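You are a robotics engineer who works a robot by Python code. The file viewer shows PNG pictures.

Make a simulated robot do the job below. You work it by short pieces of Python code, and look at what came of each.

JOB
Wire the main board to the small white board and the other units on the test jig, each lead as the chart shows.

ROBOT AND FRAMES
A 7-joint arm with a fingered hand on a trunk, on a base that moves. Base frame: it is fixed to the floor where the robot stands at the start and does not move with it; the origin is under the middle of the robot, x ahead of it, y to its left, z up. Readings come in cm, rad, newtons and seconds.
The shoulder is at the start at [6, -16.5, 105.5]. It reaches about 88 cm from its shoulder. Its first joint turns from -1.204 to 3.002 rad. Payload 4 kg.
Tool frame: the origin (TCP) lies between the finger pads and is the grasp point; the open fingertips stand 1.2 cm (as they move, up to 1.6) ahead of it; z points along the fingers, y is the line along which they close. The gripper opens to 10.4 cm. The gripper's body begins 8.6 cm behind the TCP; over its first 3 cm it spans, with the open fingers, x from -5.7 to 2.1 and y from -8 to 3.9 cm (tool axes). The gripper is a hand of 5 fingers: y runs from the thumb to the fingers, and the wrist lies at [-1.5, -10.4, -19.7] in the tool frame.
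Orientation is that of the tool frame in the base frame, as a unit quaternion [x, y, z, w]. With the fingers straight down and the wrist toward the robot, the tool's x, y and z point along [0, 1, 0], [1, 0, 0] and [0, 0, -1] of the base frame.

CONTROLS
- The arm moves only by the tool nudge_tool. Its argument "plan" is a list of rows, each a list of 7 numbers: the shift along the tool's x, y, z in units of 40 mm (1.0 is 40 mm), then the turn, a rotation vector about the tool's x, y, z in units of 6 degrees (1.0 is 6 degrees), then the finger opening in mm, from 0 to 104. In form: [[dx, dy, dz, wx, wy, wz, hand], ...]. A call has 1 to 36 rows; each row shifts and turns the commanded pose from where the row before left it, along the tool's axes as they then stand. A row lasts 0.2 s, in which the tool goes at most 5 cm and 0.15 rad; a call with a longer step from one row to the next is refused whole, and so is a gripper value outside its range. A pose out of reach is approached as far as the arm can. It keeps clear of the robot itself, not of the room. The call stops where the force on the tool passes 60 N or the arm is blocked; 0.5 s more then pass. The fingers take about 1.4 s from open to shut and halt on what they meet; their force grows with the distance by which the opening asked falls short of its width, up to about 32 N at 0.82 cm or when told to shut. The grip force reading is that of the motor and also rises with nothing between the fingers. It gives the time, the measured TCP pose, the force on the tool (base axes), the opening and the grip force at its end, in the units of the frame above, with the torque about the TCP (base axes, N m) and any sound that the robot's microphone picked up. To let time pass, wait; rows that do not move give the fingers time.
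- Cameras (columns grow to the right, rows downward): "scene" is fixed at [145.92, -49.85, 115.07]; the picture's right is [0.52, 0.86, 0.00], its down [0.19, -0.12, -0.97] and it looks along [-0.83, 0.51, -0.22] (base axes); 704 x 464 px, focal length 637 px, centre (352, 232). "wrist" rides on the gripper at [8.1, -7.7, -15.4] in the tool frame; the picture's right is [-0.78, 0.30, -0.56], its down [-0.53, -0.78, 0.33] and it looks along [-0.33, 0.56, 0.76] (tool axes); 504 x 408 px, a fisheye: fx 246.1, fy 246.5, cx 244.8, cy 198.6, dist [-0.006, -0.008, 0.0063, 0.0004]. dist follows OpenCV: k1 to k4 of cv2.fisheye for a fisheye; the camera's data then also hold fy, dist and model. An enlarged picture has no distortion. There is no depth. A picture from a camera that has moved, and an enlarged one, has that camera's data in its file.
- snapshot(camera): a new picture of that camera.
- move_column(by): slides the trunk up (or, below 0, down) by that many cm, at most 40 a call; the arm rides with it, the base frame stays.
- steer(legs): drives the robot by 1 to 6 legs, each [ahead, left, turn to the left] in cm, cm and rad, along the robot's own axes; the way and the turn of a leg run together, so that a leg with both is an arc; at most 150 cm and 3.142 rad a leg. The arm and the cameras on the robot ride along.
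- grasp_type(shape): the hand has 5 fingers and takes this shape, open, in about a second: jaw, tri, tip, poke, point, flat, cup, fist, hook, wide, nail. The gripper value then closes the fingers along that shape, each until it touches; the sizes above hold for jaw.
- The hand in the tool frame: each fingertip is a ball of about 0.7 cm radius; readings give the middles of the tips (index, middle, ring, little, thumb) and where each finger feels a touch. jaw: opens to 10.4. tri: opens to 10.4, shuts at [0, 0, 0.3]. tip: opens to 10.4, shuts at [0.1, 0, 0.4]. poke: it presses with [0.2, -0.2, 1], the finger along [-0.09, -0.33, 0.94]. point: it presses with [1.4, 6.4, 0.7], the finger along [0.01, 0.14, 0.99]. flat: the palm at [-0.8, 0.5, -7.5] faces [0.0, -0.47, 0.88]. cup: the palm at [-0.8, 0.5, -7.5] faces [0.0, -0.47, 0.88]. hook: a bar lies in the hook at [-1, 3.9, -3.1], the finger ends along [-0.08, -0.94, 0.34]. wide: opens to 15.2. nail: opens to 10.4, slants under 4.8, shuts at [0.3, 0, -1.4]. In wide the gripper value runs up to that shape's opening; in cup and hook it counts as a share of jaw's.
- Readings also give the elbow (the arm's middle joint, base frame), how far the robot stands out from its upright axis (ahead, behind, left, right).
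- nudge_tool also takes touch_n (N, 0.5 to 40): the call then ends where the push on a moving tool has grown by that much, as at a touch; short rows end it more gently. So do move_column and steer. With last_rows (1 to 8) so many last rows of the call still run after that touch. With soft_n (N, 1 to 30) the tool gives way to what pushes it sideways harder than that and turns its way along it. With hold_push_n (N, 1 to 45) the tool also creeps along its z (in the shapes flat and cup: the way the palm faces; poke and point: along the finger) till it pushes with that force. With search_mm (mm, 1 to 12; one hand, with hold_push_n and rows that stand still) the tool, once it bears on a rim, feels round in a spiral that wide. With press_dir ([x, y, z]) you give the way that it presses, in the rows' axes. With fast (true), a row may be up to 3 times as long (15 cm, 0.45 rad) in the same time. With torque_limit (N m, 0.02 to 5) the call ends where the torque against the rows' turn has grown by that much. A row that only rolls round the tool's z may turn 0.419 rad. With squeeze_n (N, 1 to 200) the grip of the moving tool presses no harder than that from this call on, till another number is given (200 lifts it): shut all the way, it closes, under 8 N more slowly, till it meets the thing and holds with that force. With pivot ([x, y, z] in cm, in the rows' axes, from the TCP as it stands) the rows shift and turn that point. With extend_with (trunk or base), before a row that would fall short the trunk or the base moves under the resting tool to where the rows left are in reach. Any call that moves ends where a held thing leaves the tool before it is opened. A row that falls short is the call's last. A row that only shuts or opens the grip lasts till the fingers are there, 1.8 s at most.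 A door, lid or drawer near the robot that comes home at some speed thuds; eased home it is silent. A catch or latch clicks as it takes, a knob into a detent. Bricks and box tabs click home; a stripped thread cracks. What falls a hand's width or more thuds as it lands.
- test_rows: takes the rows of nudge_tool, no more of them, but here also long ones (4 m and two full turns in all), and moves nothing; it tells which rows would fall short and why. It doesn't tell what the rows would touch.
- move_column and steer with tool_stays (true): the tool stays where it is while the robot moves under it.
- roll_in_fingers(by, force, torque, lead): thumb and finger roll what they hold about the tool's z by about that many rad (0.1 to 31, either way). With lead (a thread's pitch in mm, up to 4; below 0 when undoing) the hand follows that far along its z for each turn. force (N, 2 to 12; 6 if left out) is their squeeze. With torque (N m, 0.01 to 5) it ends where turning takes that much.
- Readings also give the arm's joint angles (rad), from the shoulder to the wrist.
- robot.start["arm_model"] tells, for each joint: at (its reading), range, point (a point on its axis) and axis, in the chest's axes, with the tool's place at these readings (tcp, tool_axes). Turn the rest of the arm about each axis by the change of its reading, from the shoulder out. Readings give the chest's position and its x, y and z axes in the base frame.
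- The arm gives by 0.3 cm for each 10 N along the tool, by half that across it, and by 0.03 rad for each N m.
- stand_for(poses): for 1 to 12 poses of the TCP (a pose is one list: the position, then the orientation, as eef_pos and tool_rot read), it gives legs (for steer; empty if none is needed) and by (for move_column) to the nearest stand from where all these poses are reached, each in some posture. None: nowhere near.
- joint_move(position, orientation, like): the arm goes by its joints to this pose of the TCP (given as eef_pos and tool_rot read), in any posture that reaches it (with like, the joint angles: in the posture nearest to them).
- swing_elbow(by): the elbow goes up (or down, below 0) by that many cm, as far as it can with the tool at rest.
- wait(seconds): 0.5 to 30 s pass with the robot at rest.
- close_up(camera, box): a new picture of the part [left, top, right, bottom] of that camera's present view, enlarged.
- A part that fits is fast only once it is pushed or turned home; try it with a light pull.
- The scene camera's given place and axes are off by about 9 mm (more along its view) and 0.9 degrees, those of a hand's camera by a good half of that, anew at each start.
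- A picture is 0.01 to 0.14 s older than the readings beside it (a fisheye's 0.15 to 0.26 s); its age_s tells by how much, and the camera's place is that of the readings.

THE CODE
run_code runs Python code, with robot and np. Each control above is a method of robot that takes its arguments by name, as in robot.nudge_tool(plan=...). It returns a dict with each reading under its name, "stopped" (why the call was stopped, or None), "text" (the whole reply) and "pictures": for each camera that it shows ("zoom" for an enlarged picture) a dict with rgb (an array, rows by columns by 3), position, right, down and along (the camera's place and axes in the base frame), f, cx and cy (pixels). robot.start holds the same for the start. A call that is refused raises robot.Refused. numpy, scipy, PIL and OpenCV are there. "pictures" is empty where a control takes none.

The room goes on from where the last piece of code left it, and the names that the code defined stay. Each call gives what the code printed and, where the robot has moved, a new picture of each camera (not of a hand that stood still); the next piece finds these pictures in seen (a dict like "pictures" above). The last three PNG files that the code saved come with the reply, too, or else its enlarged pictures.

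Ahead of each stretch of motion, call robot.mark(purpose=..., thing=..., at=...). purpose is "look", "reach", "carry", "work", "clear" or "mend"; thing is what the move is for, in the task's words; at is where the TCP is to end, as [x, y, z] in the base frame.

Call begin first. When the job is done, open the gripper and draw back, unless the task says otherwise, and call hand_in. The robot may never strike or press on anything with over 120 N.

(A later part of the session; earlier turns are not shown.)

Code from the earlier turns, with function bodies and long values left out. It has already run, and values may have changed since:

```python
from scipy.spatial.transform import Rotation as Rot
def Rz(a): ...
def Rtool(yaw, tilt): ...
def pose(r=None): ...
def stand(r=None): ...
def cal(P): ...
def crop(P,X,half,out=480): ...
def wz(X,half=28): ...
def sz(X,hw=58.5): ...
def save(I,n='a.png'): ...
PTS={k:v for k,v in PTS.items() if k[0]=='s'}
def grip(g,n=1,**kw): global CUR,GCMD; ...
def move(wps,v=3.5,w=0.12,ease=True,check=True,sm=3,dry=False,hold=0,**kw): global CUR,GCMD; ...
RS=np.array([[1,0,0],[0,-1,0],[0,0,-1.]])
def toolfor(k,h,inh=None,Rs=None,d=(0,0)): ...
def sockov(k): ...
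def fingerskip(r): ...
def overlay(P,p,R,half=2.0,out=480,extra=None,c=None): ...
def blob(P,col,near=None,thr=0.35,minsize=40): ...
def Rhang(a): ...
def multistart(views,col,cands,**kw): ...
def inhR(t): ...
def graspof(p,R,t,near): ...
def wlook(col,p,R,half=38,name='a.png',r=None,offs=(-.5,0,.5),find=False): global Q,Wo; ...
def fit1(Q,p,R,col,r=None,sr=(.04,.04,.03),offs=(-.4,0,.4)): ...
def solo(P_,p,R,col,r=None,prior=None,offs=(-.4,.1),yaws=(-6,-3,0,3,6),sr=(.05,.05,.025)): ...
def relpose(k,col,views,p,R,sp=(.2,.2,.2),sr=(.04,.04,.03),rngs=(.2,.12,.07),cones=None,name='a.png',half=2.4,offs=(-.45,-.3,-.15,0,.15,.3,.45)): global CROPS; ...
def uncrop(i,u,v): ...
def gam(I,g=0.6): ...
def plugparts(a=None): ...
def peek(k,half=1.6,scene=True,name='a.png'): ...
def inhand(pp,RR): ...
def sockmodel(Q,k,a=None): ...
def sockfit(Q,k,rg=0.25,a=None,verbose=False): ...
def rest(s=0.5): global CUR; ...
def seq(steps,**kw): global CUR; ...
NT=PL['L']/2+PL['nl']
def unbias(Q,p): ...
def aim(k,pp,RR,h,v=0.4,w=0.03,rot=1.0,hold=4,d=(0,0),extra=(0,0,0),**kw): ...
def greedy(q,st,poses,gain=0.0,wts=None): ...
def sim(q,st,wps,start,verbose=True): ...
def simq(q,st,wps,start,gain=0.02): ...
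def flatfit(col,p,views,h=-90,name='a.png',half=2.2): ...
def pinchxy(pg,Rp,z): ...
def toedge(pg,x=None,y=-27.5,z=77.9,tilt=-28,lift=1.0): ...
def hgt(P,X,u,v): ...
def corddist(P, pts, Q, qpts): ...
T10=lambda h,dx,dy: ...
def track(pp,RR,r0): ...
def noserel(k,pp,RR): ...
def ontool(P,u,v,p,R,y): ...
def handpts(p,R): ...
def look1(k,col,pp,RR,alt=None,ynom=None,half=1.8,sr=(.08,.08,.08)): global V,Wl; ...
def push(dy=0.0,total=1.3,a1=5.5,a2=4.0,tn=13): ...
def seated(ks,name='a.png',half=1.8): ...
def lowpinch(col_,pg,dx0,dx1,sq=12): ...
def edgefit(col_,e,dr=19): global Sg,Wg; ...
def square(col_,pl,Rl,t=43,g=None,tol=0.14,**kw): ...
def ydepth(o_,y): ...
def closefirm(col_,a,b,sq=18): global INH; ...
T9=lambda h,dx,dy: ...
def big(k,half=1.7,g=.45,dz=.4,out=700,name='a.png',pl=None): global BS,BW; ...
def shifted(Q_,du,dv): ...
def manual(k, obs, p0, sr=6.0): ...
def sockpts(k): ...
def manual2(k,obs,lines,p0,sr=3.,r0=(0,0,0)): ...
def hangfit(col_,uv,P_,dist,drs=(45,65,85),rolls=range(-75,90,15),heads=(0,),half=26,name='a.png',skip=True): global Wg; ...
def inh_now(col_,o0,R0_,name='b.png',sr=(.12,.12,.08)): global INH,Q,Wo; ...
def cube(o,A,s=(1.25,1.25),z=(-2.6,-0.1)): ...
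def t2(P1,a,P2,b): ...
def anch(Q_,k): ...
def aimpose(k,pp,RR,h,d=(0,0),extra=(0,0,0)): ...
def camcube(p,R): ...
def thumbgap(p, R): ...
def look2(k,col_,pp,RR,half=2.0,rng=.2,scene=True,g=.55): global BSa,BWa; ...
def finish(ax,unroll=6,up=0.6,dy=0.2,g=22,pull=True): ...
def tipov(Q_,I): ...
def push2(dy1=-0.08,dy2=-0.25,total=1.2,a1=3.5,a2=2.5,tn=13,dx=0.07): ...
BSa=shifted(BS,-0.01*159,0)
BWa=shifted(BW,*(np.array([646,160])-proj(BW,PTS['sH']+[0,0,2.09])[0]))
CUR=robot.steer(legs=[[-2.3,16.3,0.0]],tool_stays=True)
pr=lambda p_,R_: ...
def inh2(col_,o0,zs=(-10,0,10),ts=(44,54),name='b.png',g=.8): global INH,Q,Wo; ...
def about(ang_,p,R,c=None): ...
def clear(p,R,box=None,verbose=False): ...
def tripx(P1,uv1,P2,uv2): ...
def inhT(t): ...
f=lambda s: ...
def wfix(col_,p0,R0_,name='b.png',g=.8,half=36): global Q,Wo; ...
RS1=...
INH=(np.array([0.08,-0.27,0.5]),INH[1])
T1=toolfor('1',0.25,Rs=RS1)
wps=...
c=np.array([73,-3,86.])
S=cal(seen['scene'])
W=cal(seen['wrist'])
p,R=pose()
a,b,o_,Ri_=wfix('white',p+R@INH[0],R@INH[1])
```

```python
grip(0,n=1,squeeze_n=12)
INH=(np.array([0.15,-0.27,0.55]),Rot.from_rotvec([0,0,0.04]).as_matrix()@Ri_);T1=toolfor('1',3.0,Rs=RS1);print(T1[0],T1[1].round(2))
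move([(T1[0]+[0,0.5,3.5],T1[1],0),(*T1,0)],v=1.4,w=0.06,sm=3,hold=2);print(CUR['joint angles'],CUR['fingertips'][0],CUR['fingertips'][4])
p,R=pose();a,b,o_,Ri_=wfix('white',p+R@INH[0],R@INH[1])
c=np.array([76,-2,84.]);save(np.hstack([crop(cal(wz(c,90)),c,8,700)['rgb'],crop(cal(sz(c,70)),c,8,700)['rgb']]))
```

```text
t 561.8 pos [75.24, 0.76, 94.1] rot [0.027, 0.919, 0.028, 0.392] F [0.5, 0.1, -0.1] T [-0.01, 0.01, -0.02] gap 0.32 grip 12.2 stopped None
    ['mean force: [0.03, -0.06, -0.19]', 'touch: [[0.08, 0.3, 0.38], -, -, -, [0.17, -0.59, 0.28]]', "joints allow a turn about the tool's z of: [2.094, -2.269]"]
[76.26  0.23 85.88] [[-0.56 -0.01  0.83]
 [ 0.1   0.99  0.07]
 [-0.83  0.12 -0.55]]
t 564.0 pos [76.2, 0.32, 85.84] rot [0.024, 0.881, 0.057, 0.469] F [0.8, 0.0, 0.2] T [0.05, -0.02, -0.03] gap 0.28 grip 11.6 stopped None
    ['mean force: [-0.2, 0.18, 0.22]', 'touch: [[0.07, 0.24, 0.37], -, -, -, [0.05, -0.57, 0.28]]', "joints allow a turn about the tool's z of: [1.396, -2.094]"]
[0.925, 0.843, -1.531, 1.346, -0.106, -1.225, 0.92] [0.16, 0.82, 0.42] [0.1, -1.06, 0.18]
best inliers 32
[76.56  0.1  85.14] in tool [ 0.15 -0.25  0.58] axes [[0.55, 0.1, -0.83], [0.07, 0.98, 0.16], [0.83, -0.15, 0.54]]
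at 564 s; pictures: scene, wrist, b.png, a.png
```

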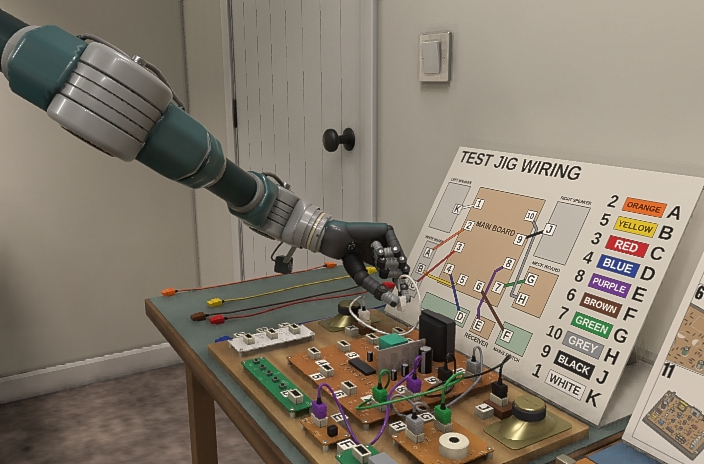

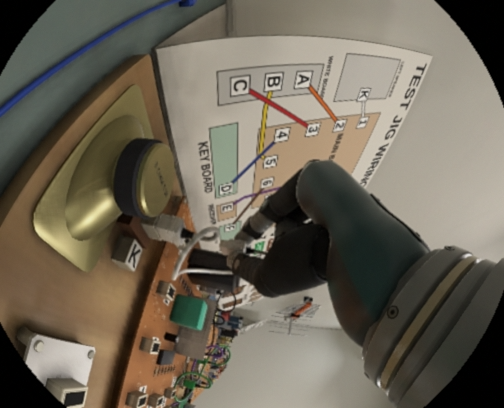

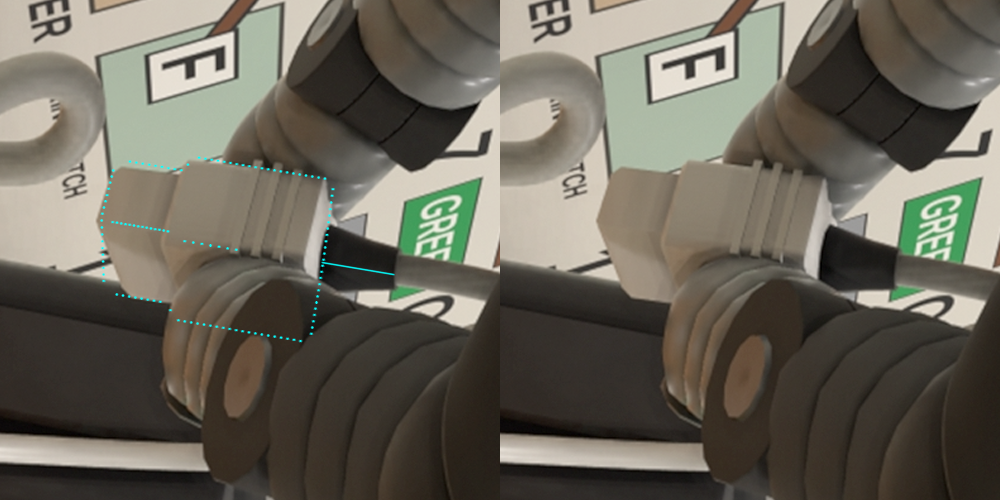

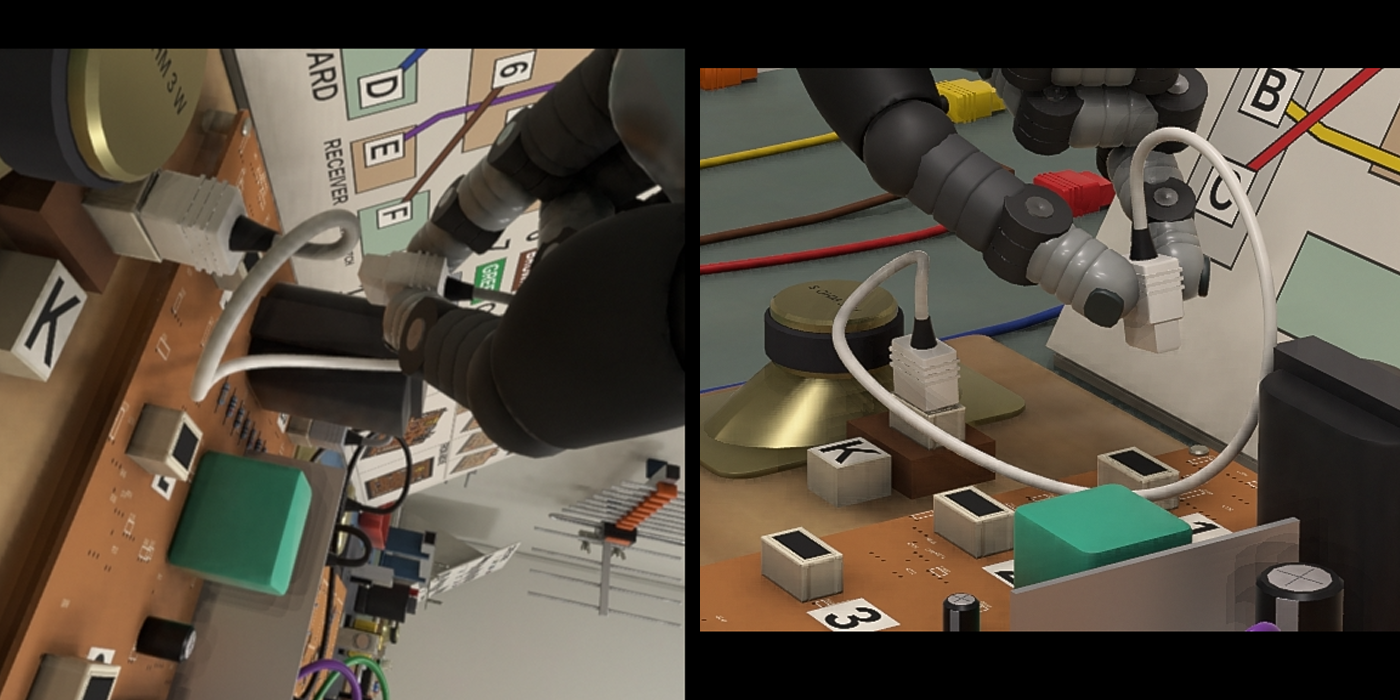

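```python
def look3(k,kw_,col_,pp,RR,half=2.0,rng=.2,g=.6,ks=None):
    """wrist view anchored on socket kw_, scene view on ks or k"""
    global BWa,BSa
    cw=PTS['s'+kw_];A_=crop(cal(wz(cw,30)),cw,1.8,600);d,ok,sc=sockfit(A_,kw_,0.3);print('  wrist anchor',(d/sc).round(2),ok);ang_=np.array(d)/A_['f']
    c=pp-[0,0,.6];B_=crop(cal(wz(c,38)),c,half+.6,700);BWa=shifted(B_,*(ang_*B_['f']))
    c2=(pp+PTS['s'+k])/2;S_=cal(sz(c2));cs=PTS['s'+(ks or k)];A_=crop(S_,cs,1.8,600);d,ok,sc=sockfit(A_,ks or k,0.3);print('  scene anchor',(d/sc).round(2),ok);ang_=np.array(d)/A_['f']
    B_=crop(S_,c2,half+.6+np.linalg.norm(pp-c2)*.5,800);BSa=shifted(B_,*(ang_*B_['f']));sk=fingerskip(CUR)
    cands=[(pp+[dx,dy,dz],Rz(np.radians(z))@RR) for dx in(-.15,.15) for dy in(-.1,.1) for dz in(-.1,.15) for z in(-4,4)]
    a,b=multistart([BWa,BSa],col_,cands,sp=(.4,.4,.4),sr=(.08,.08,.08),rngs=(rng,.12,.07,.05),skip=sk)
    print('nose',noserel(k,a,b),np.degrees(Rot.from_matrix(b@(RS if b[0,0]>0 else RS@Rz(np.pi)).T).as_rotvec()).round(1))
    save(np.hstack([gam(overlay(BWa,a,b,half,700,sockov(k),c=c),g),gam(overlay(BSa,a,b,half+np.linalg.norm(pp-c2)*.4,700,sockov(k),c=c2),g)]));return a,b
pp,RR=look3('1','2','white',a,b,g=.9)
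```

```text
wrist anchor [-0.14  0.13] [10 10  0 10 10 10 10]
  scene anchor [ 0.01 -0.01] [10  7  0 10 10 10 10]
best inliers 63
nose [-0.08  0.22  2.83] [-1.9  0.6 -4.5]
at 564 s; pictures: a.png
```

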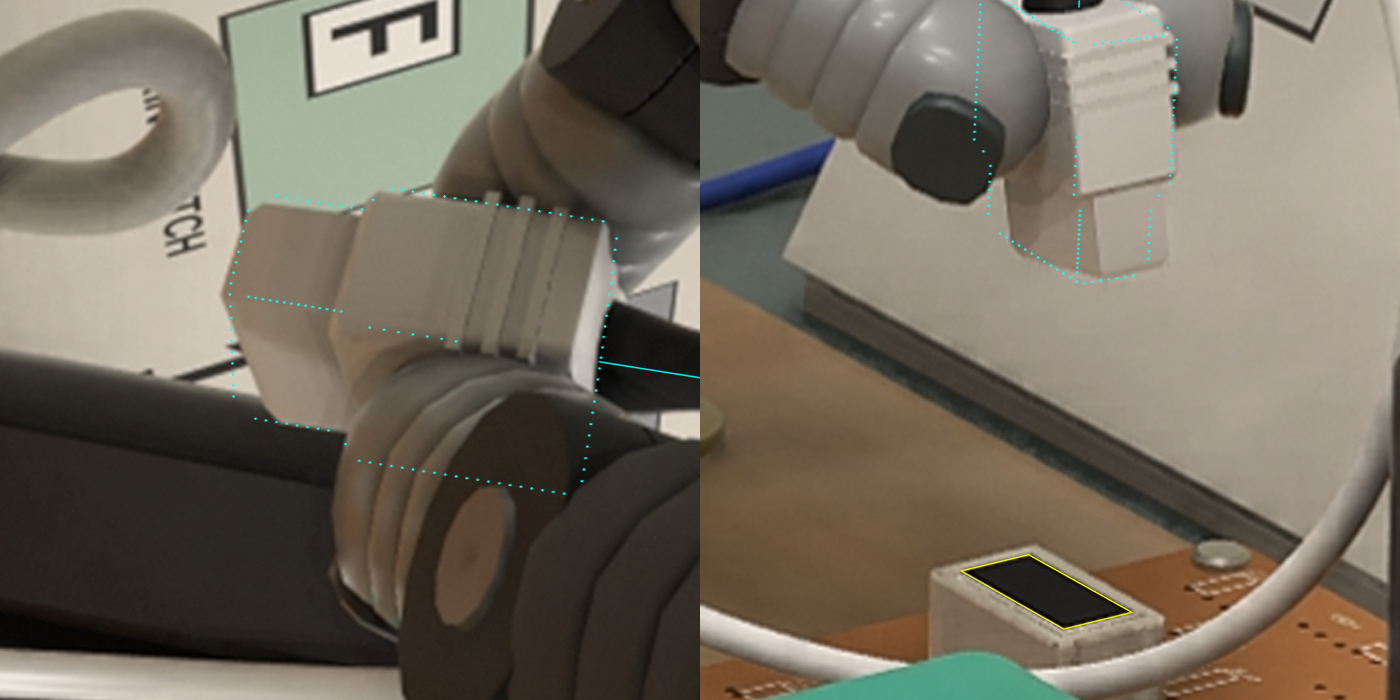

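```python
def refit(k,col_,pp,RR,rys=(-10,-5,0),rzs=(-3,3),rxs=(0,),half=2.0,g=.9,ds=(-.1,.1)):
    sk=fingerskip(CUR);cands=[(pp+[dx,0,0],Rot.from_rotvec(np.radians([rx,ry,rz])).as_matrix()@RR) for dx in ds for ry in rys for rz in rzs for rx in rxs]
    a,b=multistart([BWa,BSa],col_,cands,sp=(.4,.4,.4),sr=(.06,.06,.06),rngs=(.15,.1,.07,.05),skip=sk);c2=(a+PTS['s'+k])/2
    print('nose',noserel(k,a,b),np.degrees(Rot.from_matrix(b@(RS if b[0,0]>0 else RS@Rz(np.pi)).T).as_rotvec()).round(1))
    save(np.hstack([gam(overlay(BWa,a,b,half,700,sockov(k),c=a-[0,0,.6]),g),gam(overlay(BSa,a,b,half+np.linalg.norm(a-c2)*.4,700,sockov(k),c=c2),g)]));return a,b
pp,RR=refit('1','white',pp,RR,rys=(-12,-8,-4),rzs=(0,4,8))
```

```text
best inliers 83
nose [0.13 0.3  2.89] [ 2.2 -9.1 -4.1]
at 564 s; pictures: a.png
```

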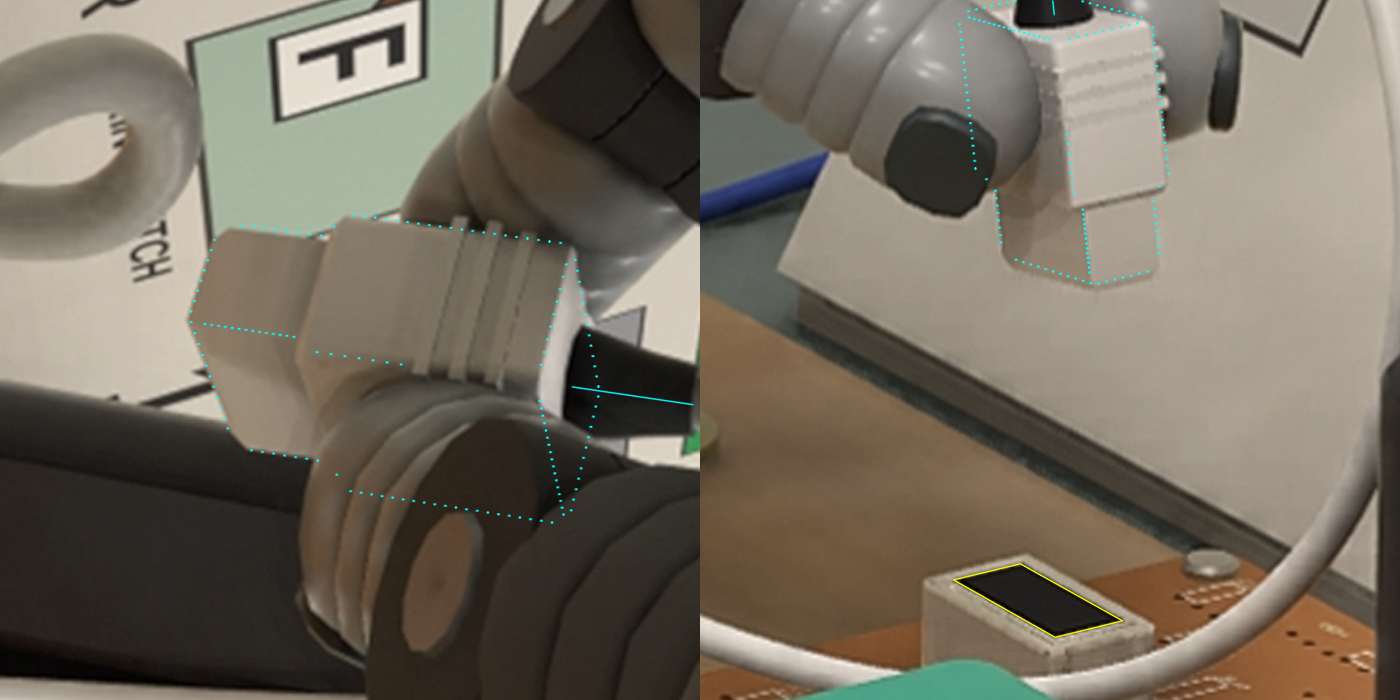

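```python
r0=CUR
aim('1',pp,RR,0.6,d=(0,0),v=0.5,w=0.04,touch_n=3)
pp,RR=track(pp,RR,r0);print(noserel('1',pp,RR),CUR['fingertips'][0],CUR['fingertips'][4])
pp,RR=look3('1','2','white',pp,RR,g=.9)
```

```text
t 566.0 pos [76.31, -0.02, 83.64] rot [-0.01, 0.917, 0.055, 0.396] F [0.3, 0.0, -0.3] T [-0.04, -0.03, 0.01] gap 0.24 grip 12.2 stopped None
    ['mean force: [-0.33, 0.2, -0.05]', 'touch: [[0.12, 0.31, 0.44], -, -, -, [0.15, -0.59, 0.22]]', "joints allow a turn about the tool's z of: [1.745, -2.094]"]
[-0.07 -0.08  0.63] [0.16, 0.82, 0.42] [0.02, -1.09, 0.21]
  wrist anchor [-0.01  0.19] [10 10  0 10 10 10 10]
  scene anchor [ 0.02 -0.01] [10 10  0 10 10 10 10]
best inliers 130
nose [-0.03 -0.1   0.61] [-0.2  0.2  0.1]
at 566 s; pictures: scene, wrist, a.png
```

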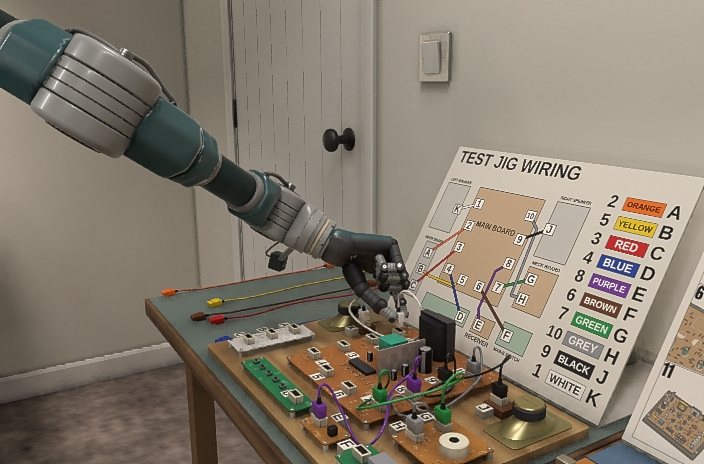

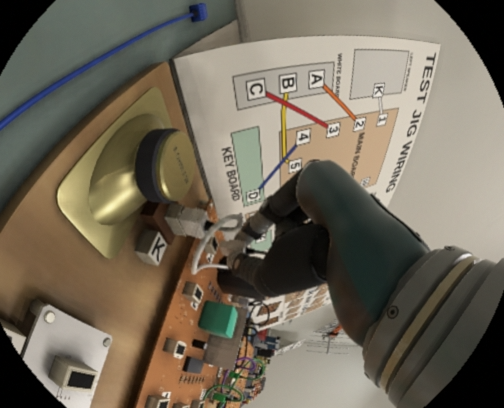

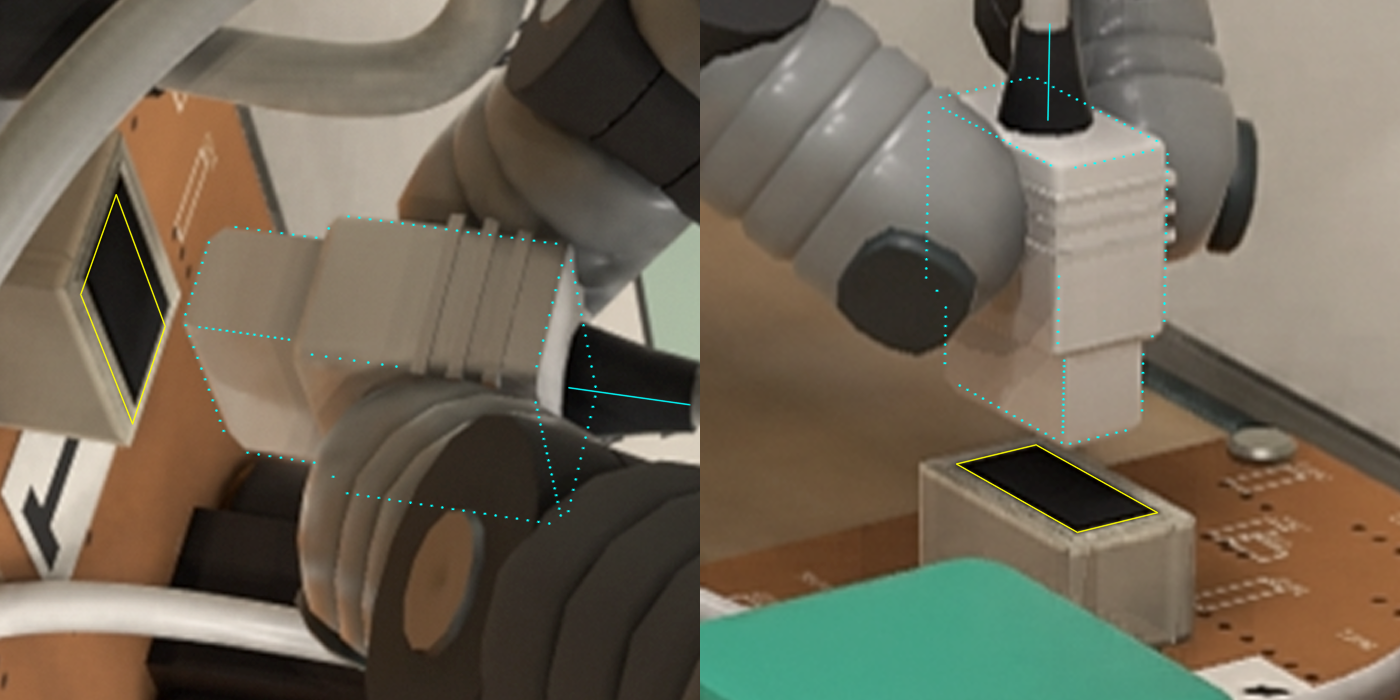

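```python
pp,RR=look3('1','1','white',pp,RR,g=.9)
```

```text
wrist anchor [0.   0.11] [10  2  0 10 10 10 10]
  scene anchor [ 0.01 -0.01] [10 10  0 10 10 10 10]
best inliers 134
nose [ 0.06 -0.18  0.62] [-0.8 -0.6  0.9]
at 566 s; pictures: a.png
```

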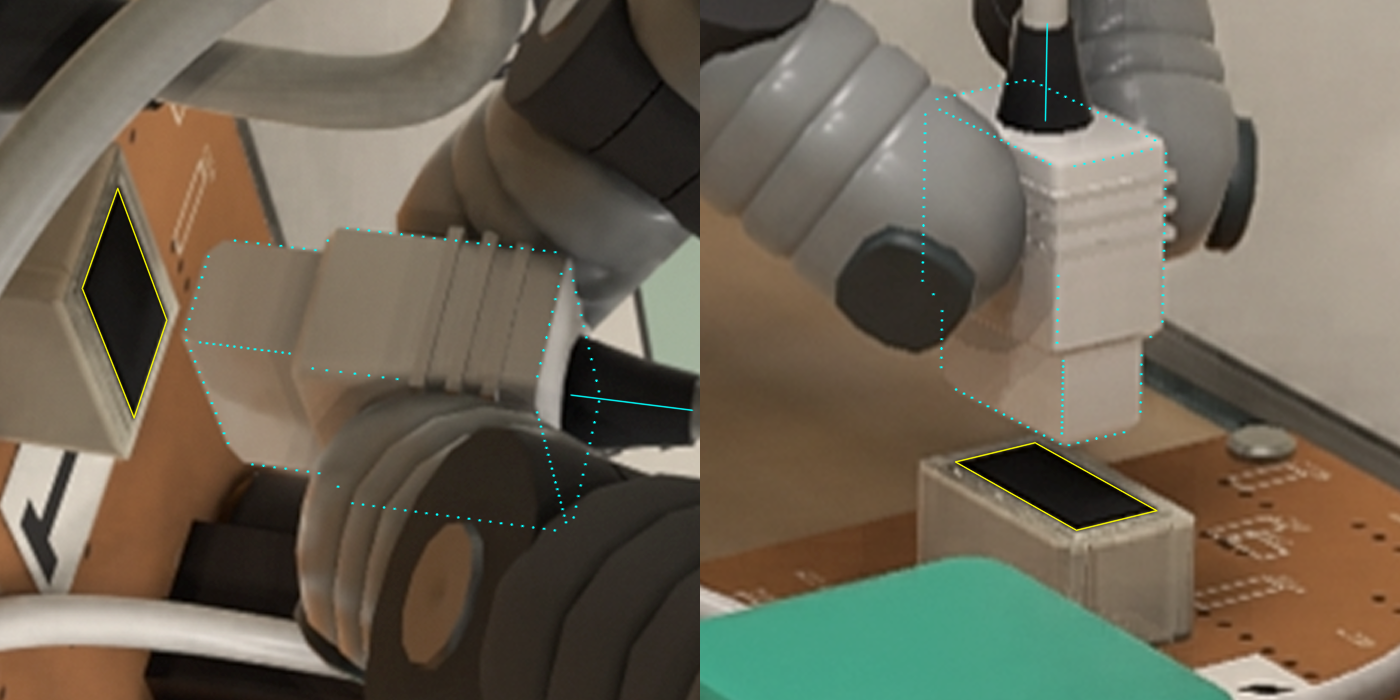

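```python
r0=CUR
aim('1',pp,RR,0.2,d=(0,0),extra=(0.8,0,0),touch_n=3)
pp,RR=track(pp,RR,r0);print(noserel('1',pp,RR),CUR['fingertips'][0],CUR['fingertips'][4])
pp,RR=look3('1','1','white',pp,RR,g=.9,half=1.8)
```

```text
t 567.4 pos [76.29, -0.02, 83.15] rot [0.002, 0.917, 0.062, 0.393] F [0.4, -0.2, 0.3] T [0.01, 0.04, -0.01] gap 0.24 grip 12.0 stopped None
    ['mean force: [-0.32, -0.03, -0.03]', 'touch: [[0.19, 0.32, 0.35], -, -, -, [0.1, -0.63, 0.29]]', "joints allow a turn about the tool's z of: [1.571, -2.094]"]
[ 0.02 -0.14  0.13] [0.16, 0.82, 0.42] [0.02, -1.09, 0.21]
  wrist anchor [0.01 0.12] [10  9  0 10  8  4  6]
  scene anchor [ 0.01 -0.01] [10 10  0 10 10  4  7]
best inliers 134
nose [-0.03  0.01  0.21] [0.2 0.5 0.1]
at 567 s; pictures: scene, wrist, a.png
```

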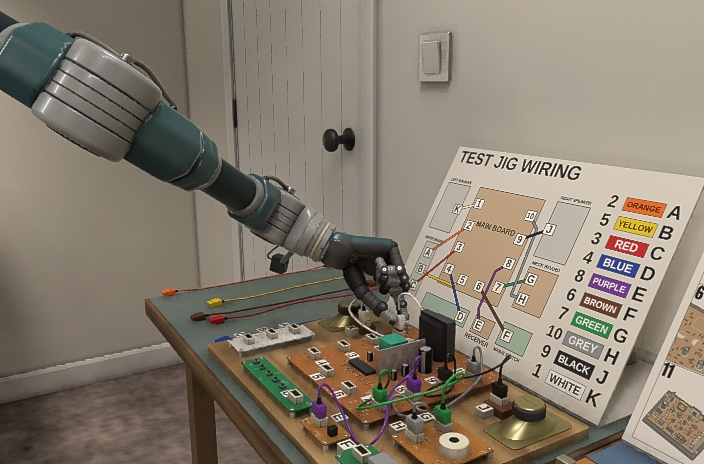

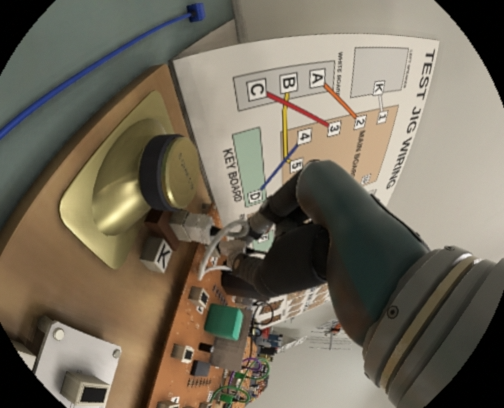

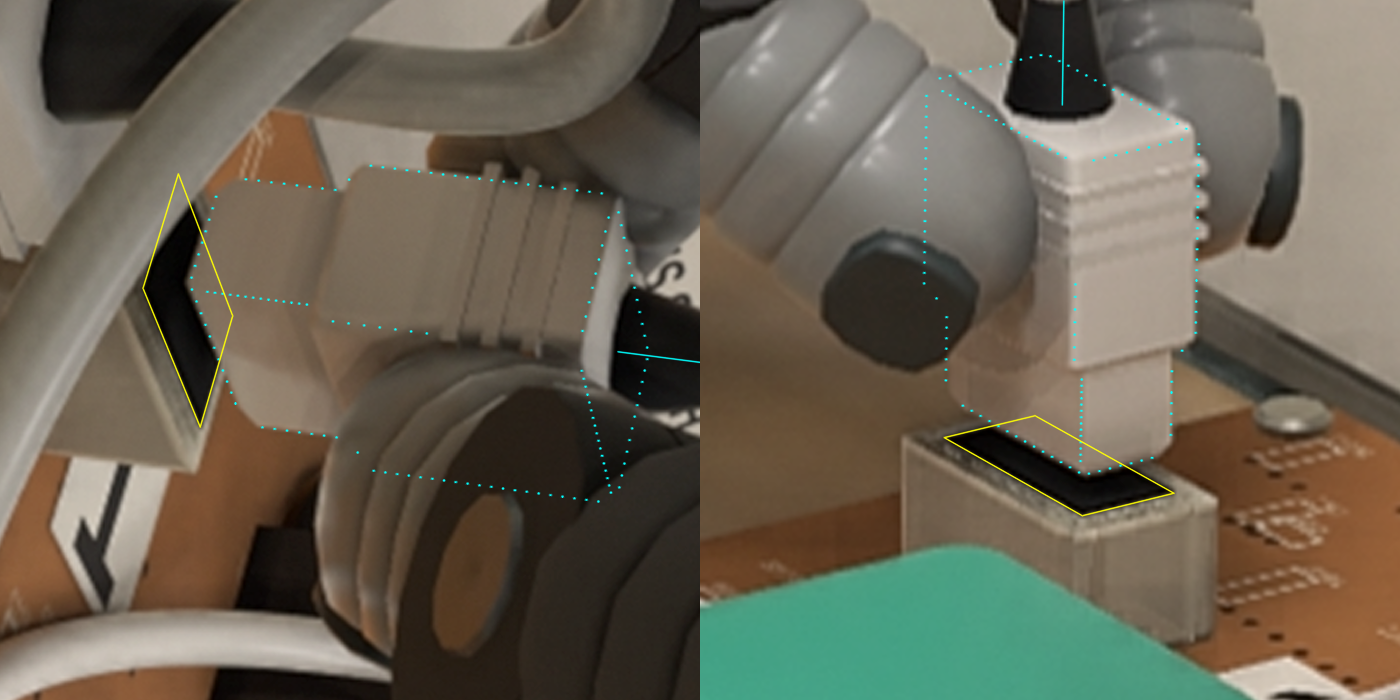

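```python
robot.mark(purpose='work',thing='white lead, second plug into socket 1',at=[76.3,0,82.1])
seq([([0.02,-0.01,-0.08],None,1),([0,0,-0.62],None,5),([0,0,0],None,2)],touch_n=3.5)
if CUR['stopped']:rest()
print(CUR['fingertips'][0],CUR['fingertips'][4]);big('1',g=.8,half=1.8,dz=.6)
```

```text
t 569.3 pos [76.31, 0.13, 82.9] rot [0.0, 0.917, 0.061, 0.393] F [-1.5, -0.1, 1.6] T [0.02, 0.02, 0.01] gap 0.24 grip 11.3 stopped stopped in row 7: the force on the tool changed by as much as was asked; the commanded pose now lies on the row's line, as far along as the tool got
    ['touch: [[0.07, 0.27, 0.43], -, -, -, [-0.01, -0.61, 0.29]]', "joints allow a turn about the tool's z of: [1.571, -1.92]", "stopped in row 7: the force on the tool changed by as much as was asked; the commanded pose now lies on the row's line, as far along as the tool got"]
t 569.8 pos [76.32, 0.12, 82.9] rot [0.001, 0.917, 0.062, 0.393] F [-1.5, 1.0, 1.2] T [0.03, 0.0, -0.03] gap 0.24 grip 12.0 stopped None
    ['mean force: [-0.57, -0.23, 0.8]', 'touch: [[0.15, 0.32, 0.43], -, -, -, [0.03, -0.65, 0.3]]']
[0.16, 0.82, 0.42] [-0.07, -1.07, 0.22]
at 570 s; pictures: scene, wrist, a.png
```

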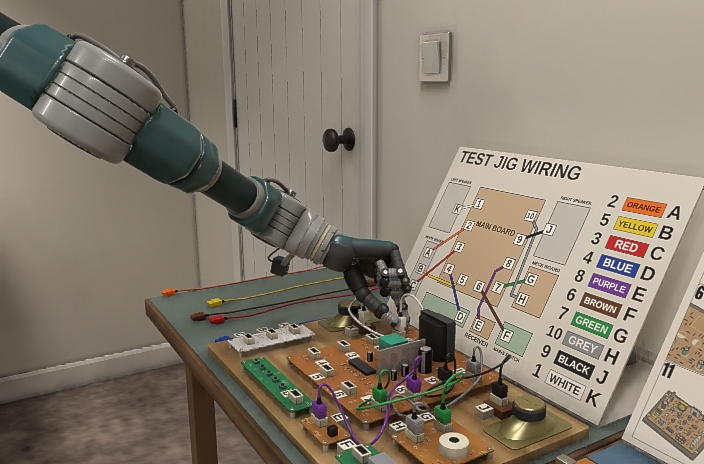

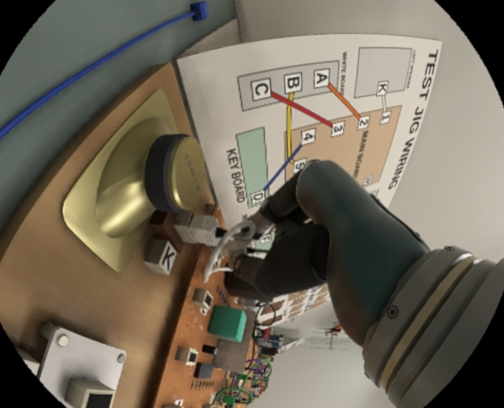

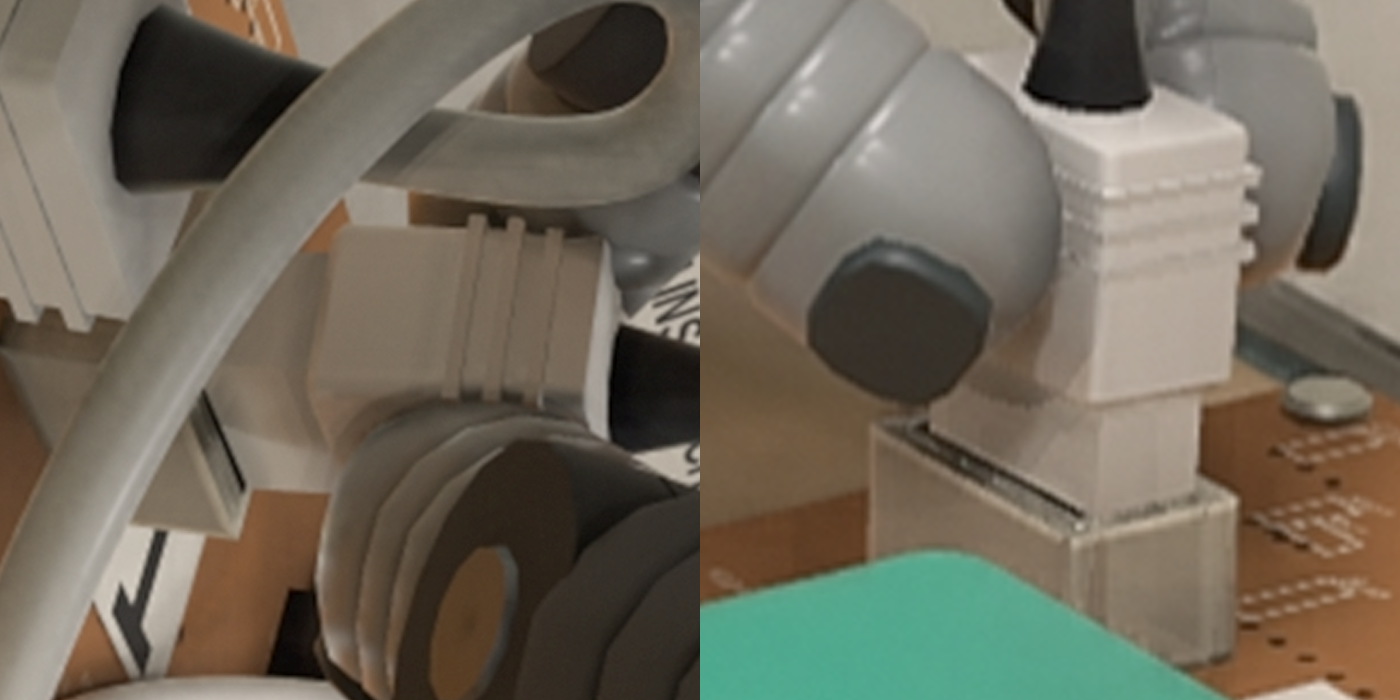

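```python
pp2=pp+[0.03,0.05,-0.27];pp2,RR2=look3('1','1','white',pp2,RR,g=.9,half=1.7,rng=.12)
```

```text
wrist anchor [-0.05  0.17] [8 8 0 8 3 0 0]
  scene anchor [0.01 0.12] [10 10  0  5  0  0  5]
best inliers 87
nose [0.02 0.06 0.09] [-2.5  2.4 -1.1]
at 570 s; pictures: a.png
```

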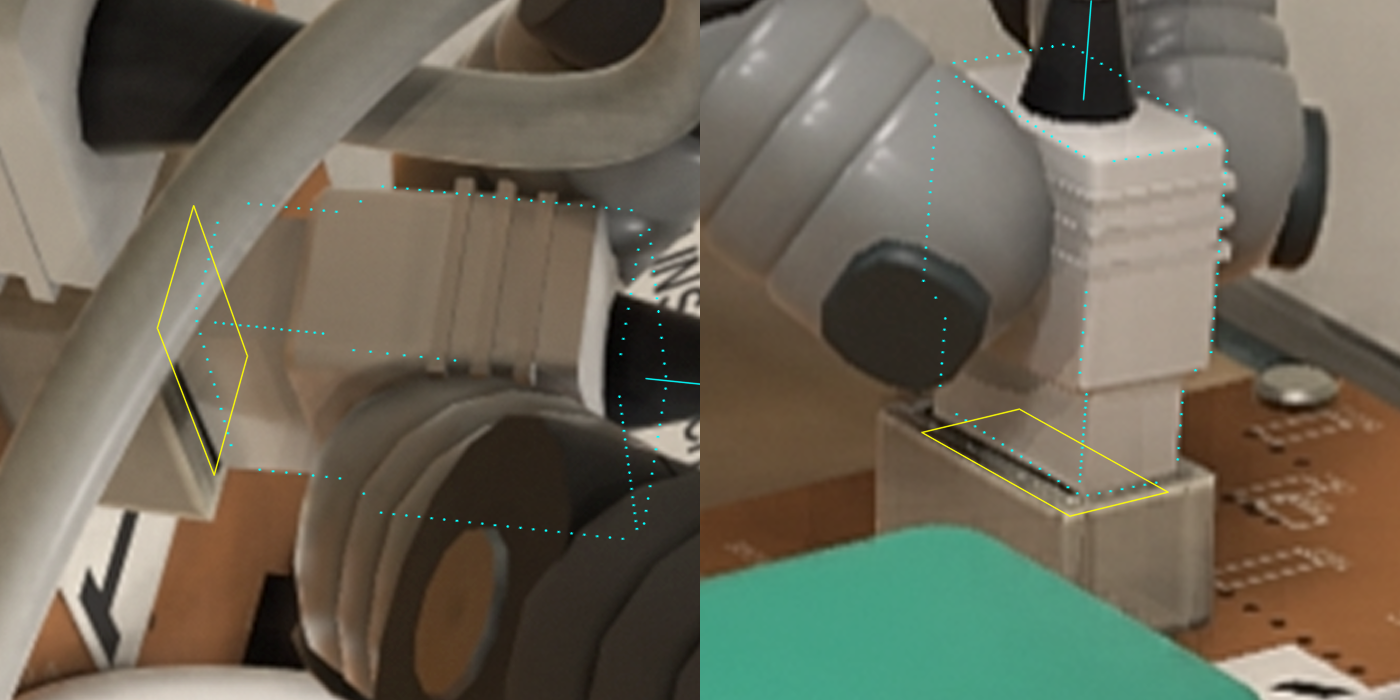

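```python
seq([([-0.02,-0.02,0.06],None,1),([-0.07,-0.04,0],None,1),([0,0,-0.45],None,4),([0,0,0],None,2)],touch_n=3.5)
if CUR['stopped']:rest()
print(CUR['fingertips'][0],CUR['fingertips'][4]);big('1',g=.8,half=1.8,dz=.6)
```

```text
t 571.6 pos [76.26, 0.12, 82.85] rot [0.002, 0.917, 0.062, 0.393] F [0.0, -0.1, 1.6] T [0.01, 0.0, 0.01] gap 0.31 grip 12.0 stopped stopped in row 6: the force on the tool changed by as much as was asked; the commanded pose now lies on the row's line, as far along as the tool got
    ['touch: [[0.11, 0.33, 0.36], -, -, -, [0.02, -0.65, 0.28]]', "joints allow a turn about the tool's z of: [1.571, -1.92]", "stopped in row 6: the force on the tool changed by as much as was asked; the commanded pose now lies on the row's line, as far along as the tool got"]
t 572.1 pos [76.26, 0.11, 82.86] rot [0.001, 0.917, 0.062, 0.393] F [0.3, 0.1, 1.7] T [0.0, -0.02, 0.0] gap 0.31 grip 11.9 stopped None
    ['mean force: [0.08, -0.29, 2.11]', 'touch: [[0.14, 0.22, 0.43], -, -, -, [-0.05, -0.63, 0.35]]']
[0.16, 0.82, 0.42] [-0.04, -1.11, 0.17]
at 572 s; pictures: scene, wrist, a.png
```

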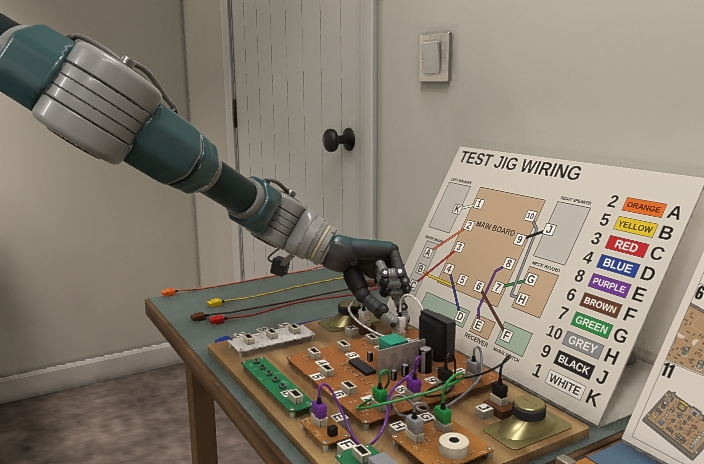

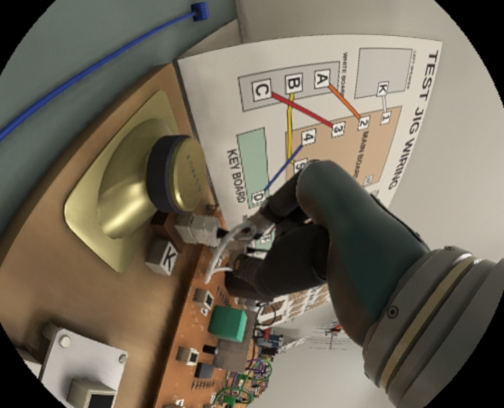

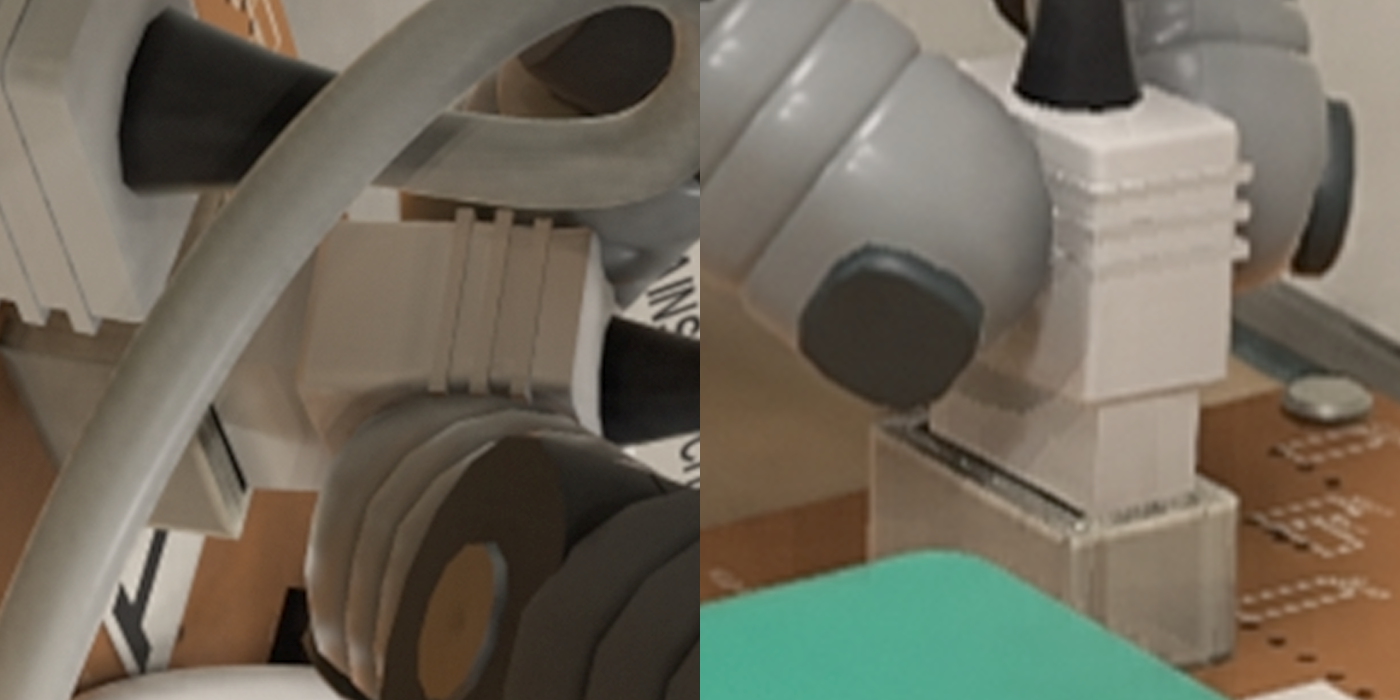

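```python
robot.mark(purpose='mend',thing='white lead, second plug caught on the rim of socket 1',at=[76.2,0.05,83.05])
seq([([0,0,0.3],None,2),([-0.03,0,0],None,1),([0,0,0],None,3)])
pp2=PTS['s1']+[0,0.02,0.12+NT];pp2,RR2=look3('1','1','white',pp2,Rot.from_rotvec(np.radians([0,-2,0])).as_matrix()@RR,g=.9,half=1.7,rng=.15)
```

```text
t 573.3 pos [76.2, 0.06, 83.01] rot [0.001, 0.917, 0.061, 0.393] F [0.6, -0.7, 0.3] T [-0.01, 0.01, 0.02] gap 0.31 grip 11.5 stopped None
    ['mean force: [0.21, -0.7, -0.44]', 'touch: [[0.11, 0.31, 0.37], -, -, -, [0.09, -0.56, 0.33]]', "joints allow a turn about the tool's z of: [1.571, -1.92]"]
  wrist anchor [-0.12  0.23] [10 10  0 10  3  0  0]
  scene anchor [ 0.01 -0.01] [10 10  0 10 10  2  3]
best inliers 123
nose [-0.02  0.01  0.04] [-1.9 -2.  -1.2]
at 573 s; pictures: scene, wrist, a.png
```

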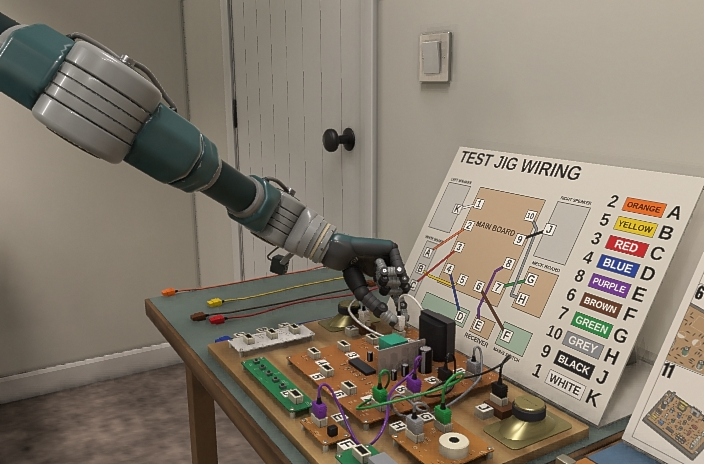

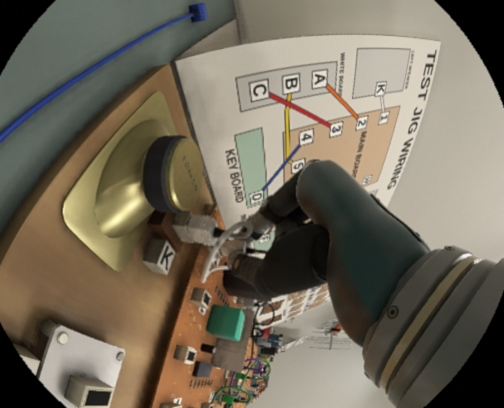

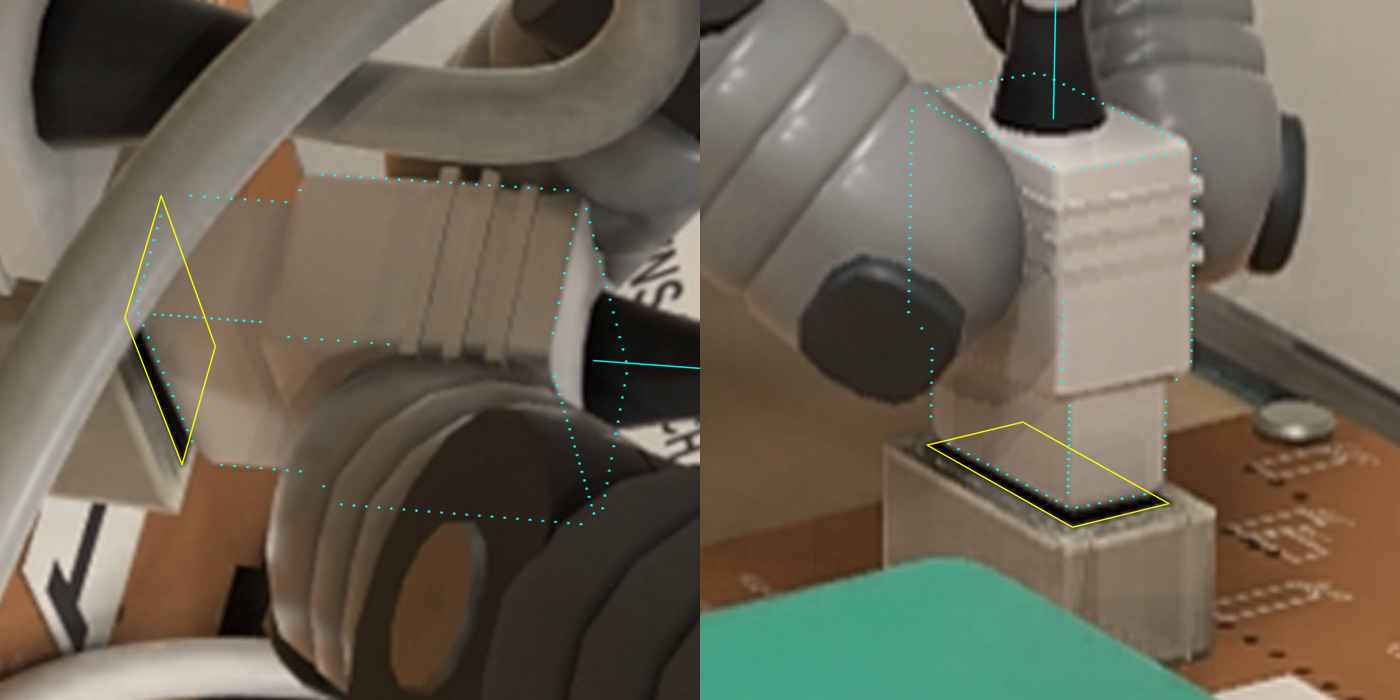

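```python
robot.mark(purpose='work',thing='white lead, second plug into socket 1',at=[76.25,0,82.1])
p,R=pose();pv=pp2+RR2[:,2]*NT-p;print(pv)
seq([([-0.015,-0.01,-0.08],np.array([2.5,2,1.]),2),([0,0,-0.5],None,4),([0,0,0],None,2)],touch_n=3.5,piv=pv)
if CUR['stopped']:rest()
print(CUR['fingertips'][0],CUR['fingertips'][4]);big('1',g=.8,half=1.8,dz=.6)
```

```text
[ 0.42 -0.03 -1.94]
t 575.1 pos [76.28, 0.3, 83.0] rot [0.004, 0.922, 0.087, 0.377] F [0.9, 2.3, 3.0] T [0.05, 0.01, -0.04] gap 0.2 grip 12.3 stopped stopped in row 6: the force on the tool changed by as much as was asked; the commanded pose now lies on the row's line, as far along as the tool got
    ['touch: [[0.84, 0.35, 0.36], -, -, -, [0.27, -0.47, 0.33]]', "joints allow a turn about the tool's z of: [1.745, -2.094]", "stopped in row 6: the force on the tool changed by as much as was asked; the commanded pose now lies on the row's line, as far along as the tool got"]
t 575.7 pos [76.38, -0.04, 82.94] rot [0.003, 0.923, 0.084, 0.376] F [-0.6, -2.2, 3.1] T [-0.04, 0.0, 0.0] gap 0.35 grip 12.2 stopped None
    ['mean force: [-0.13, -0.86, 1.95]', 'touch: [[0.32, 0.23, 0.41], -, -, -, [0.15, -0.76, 0.32]]']
[0.38, 0.59, 0.35] [0.21, -1.3, 0.29]
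at 576 s; pictures: scene, wrist, a.png
```

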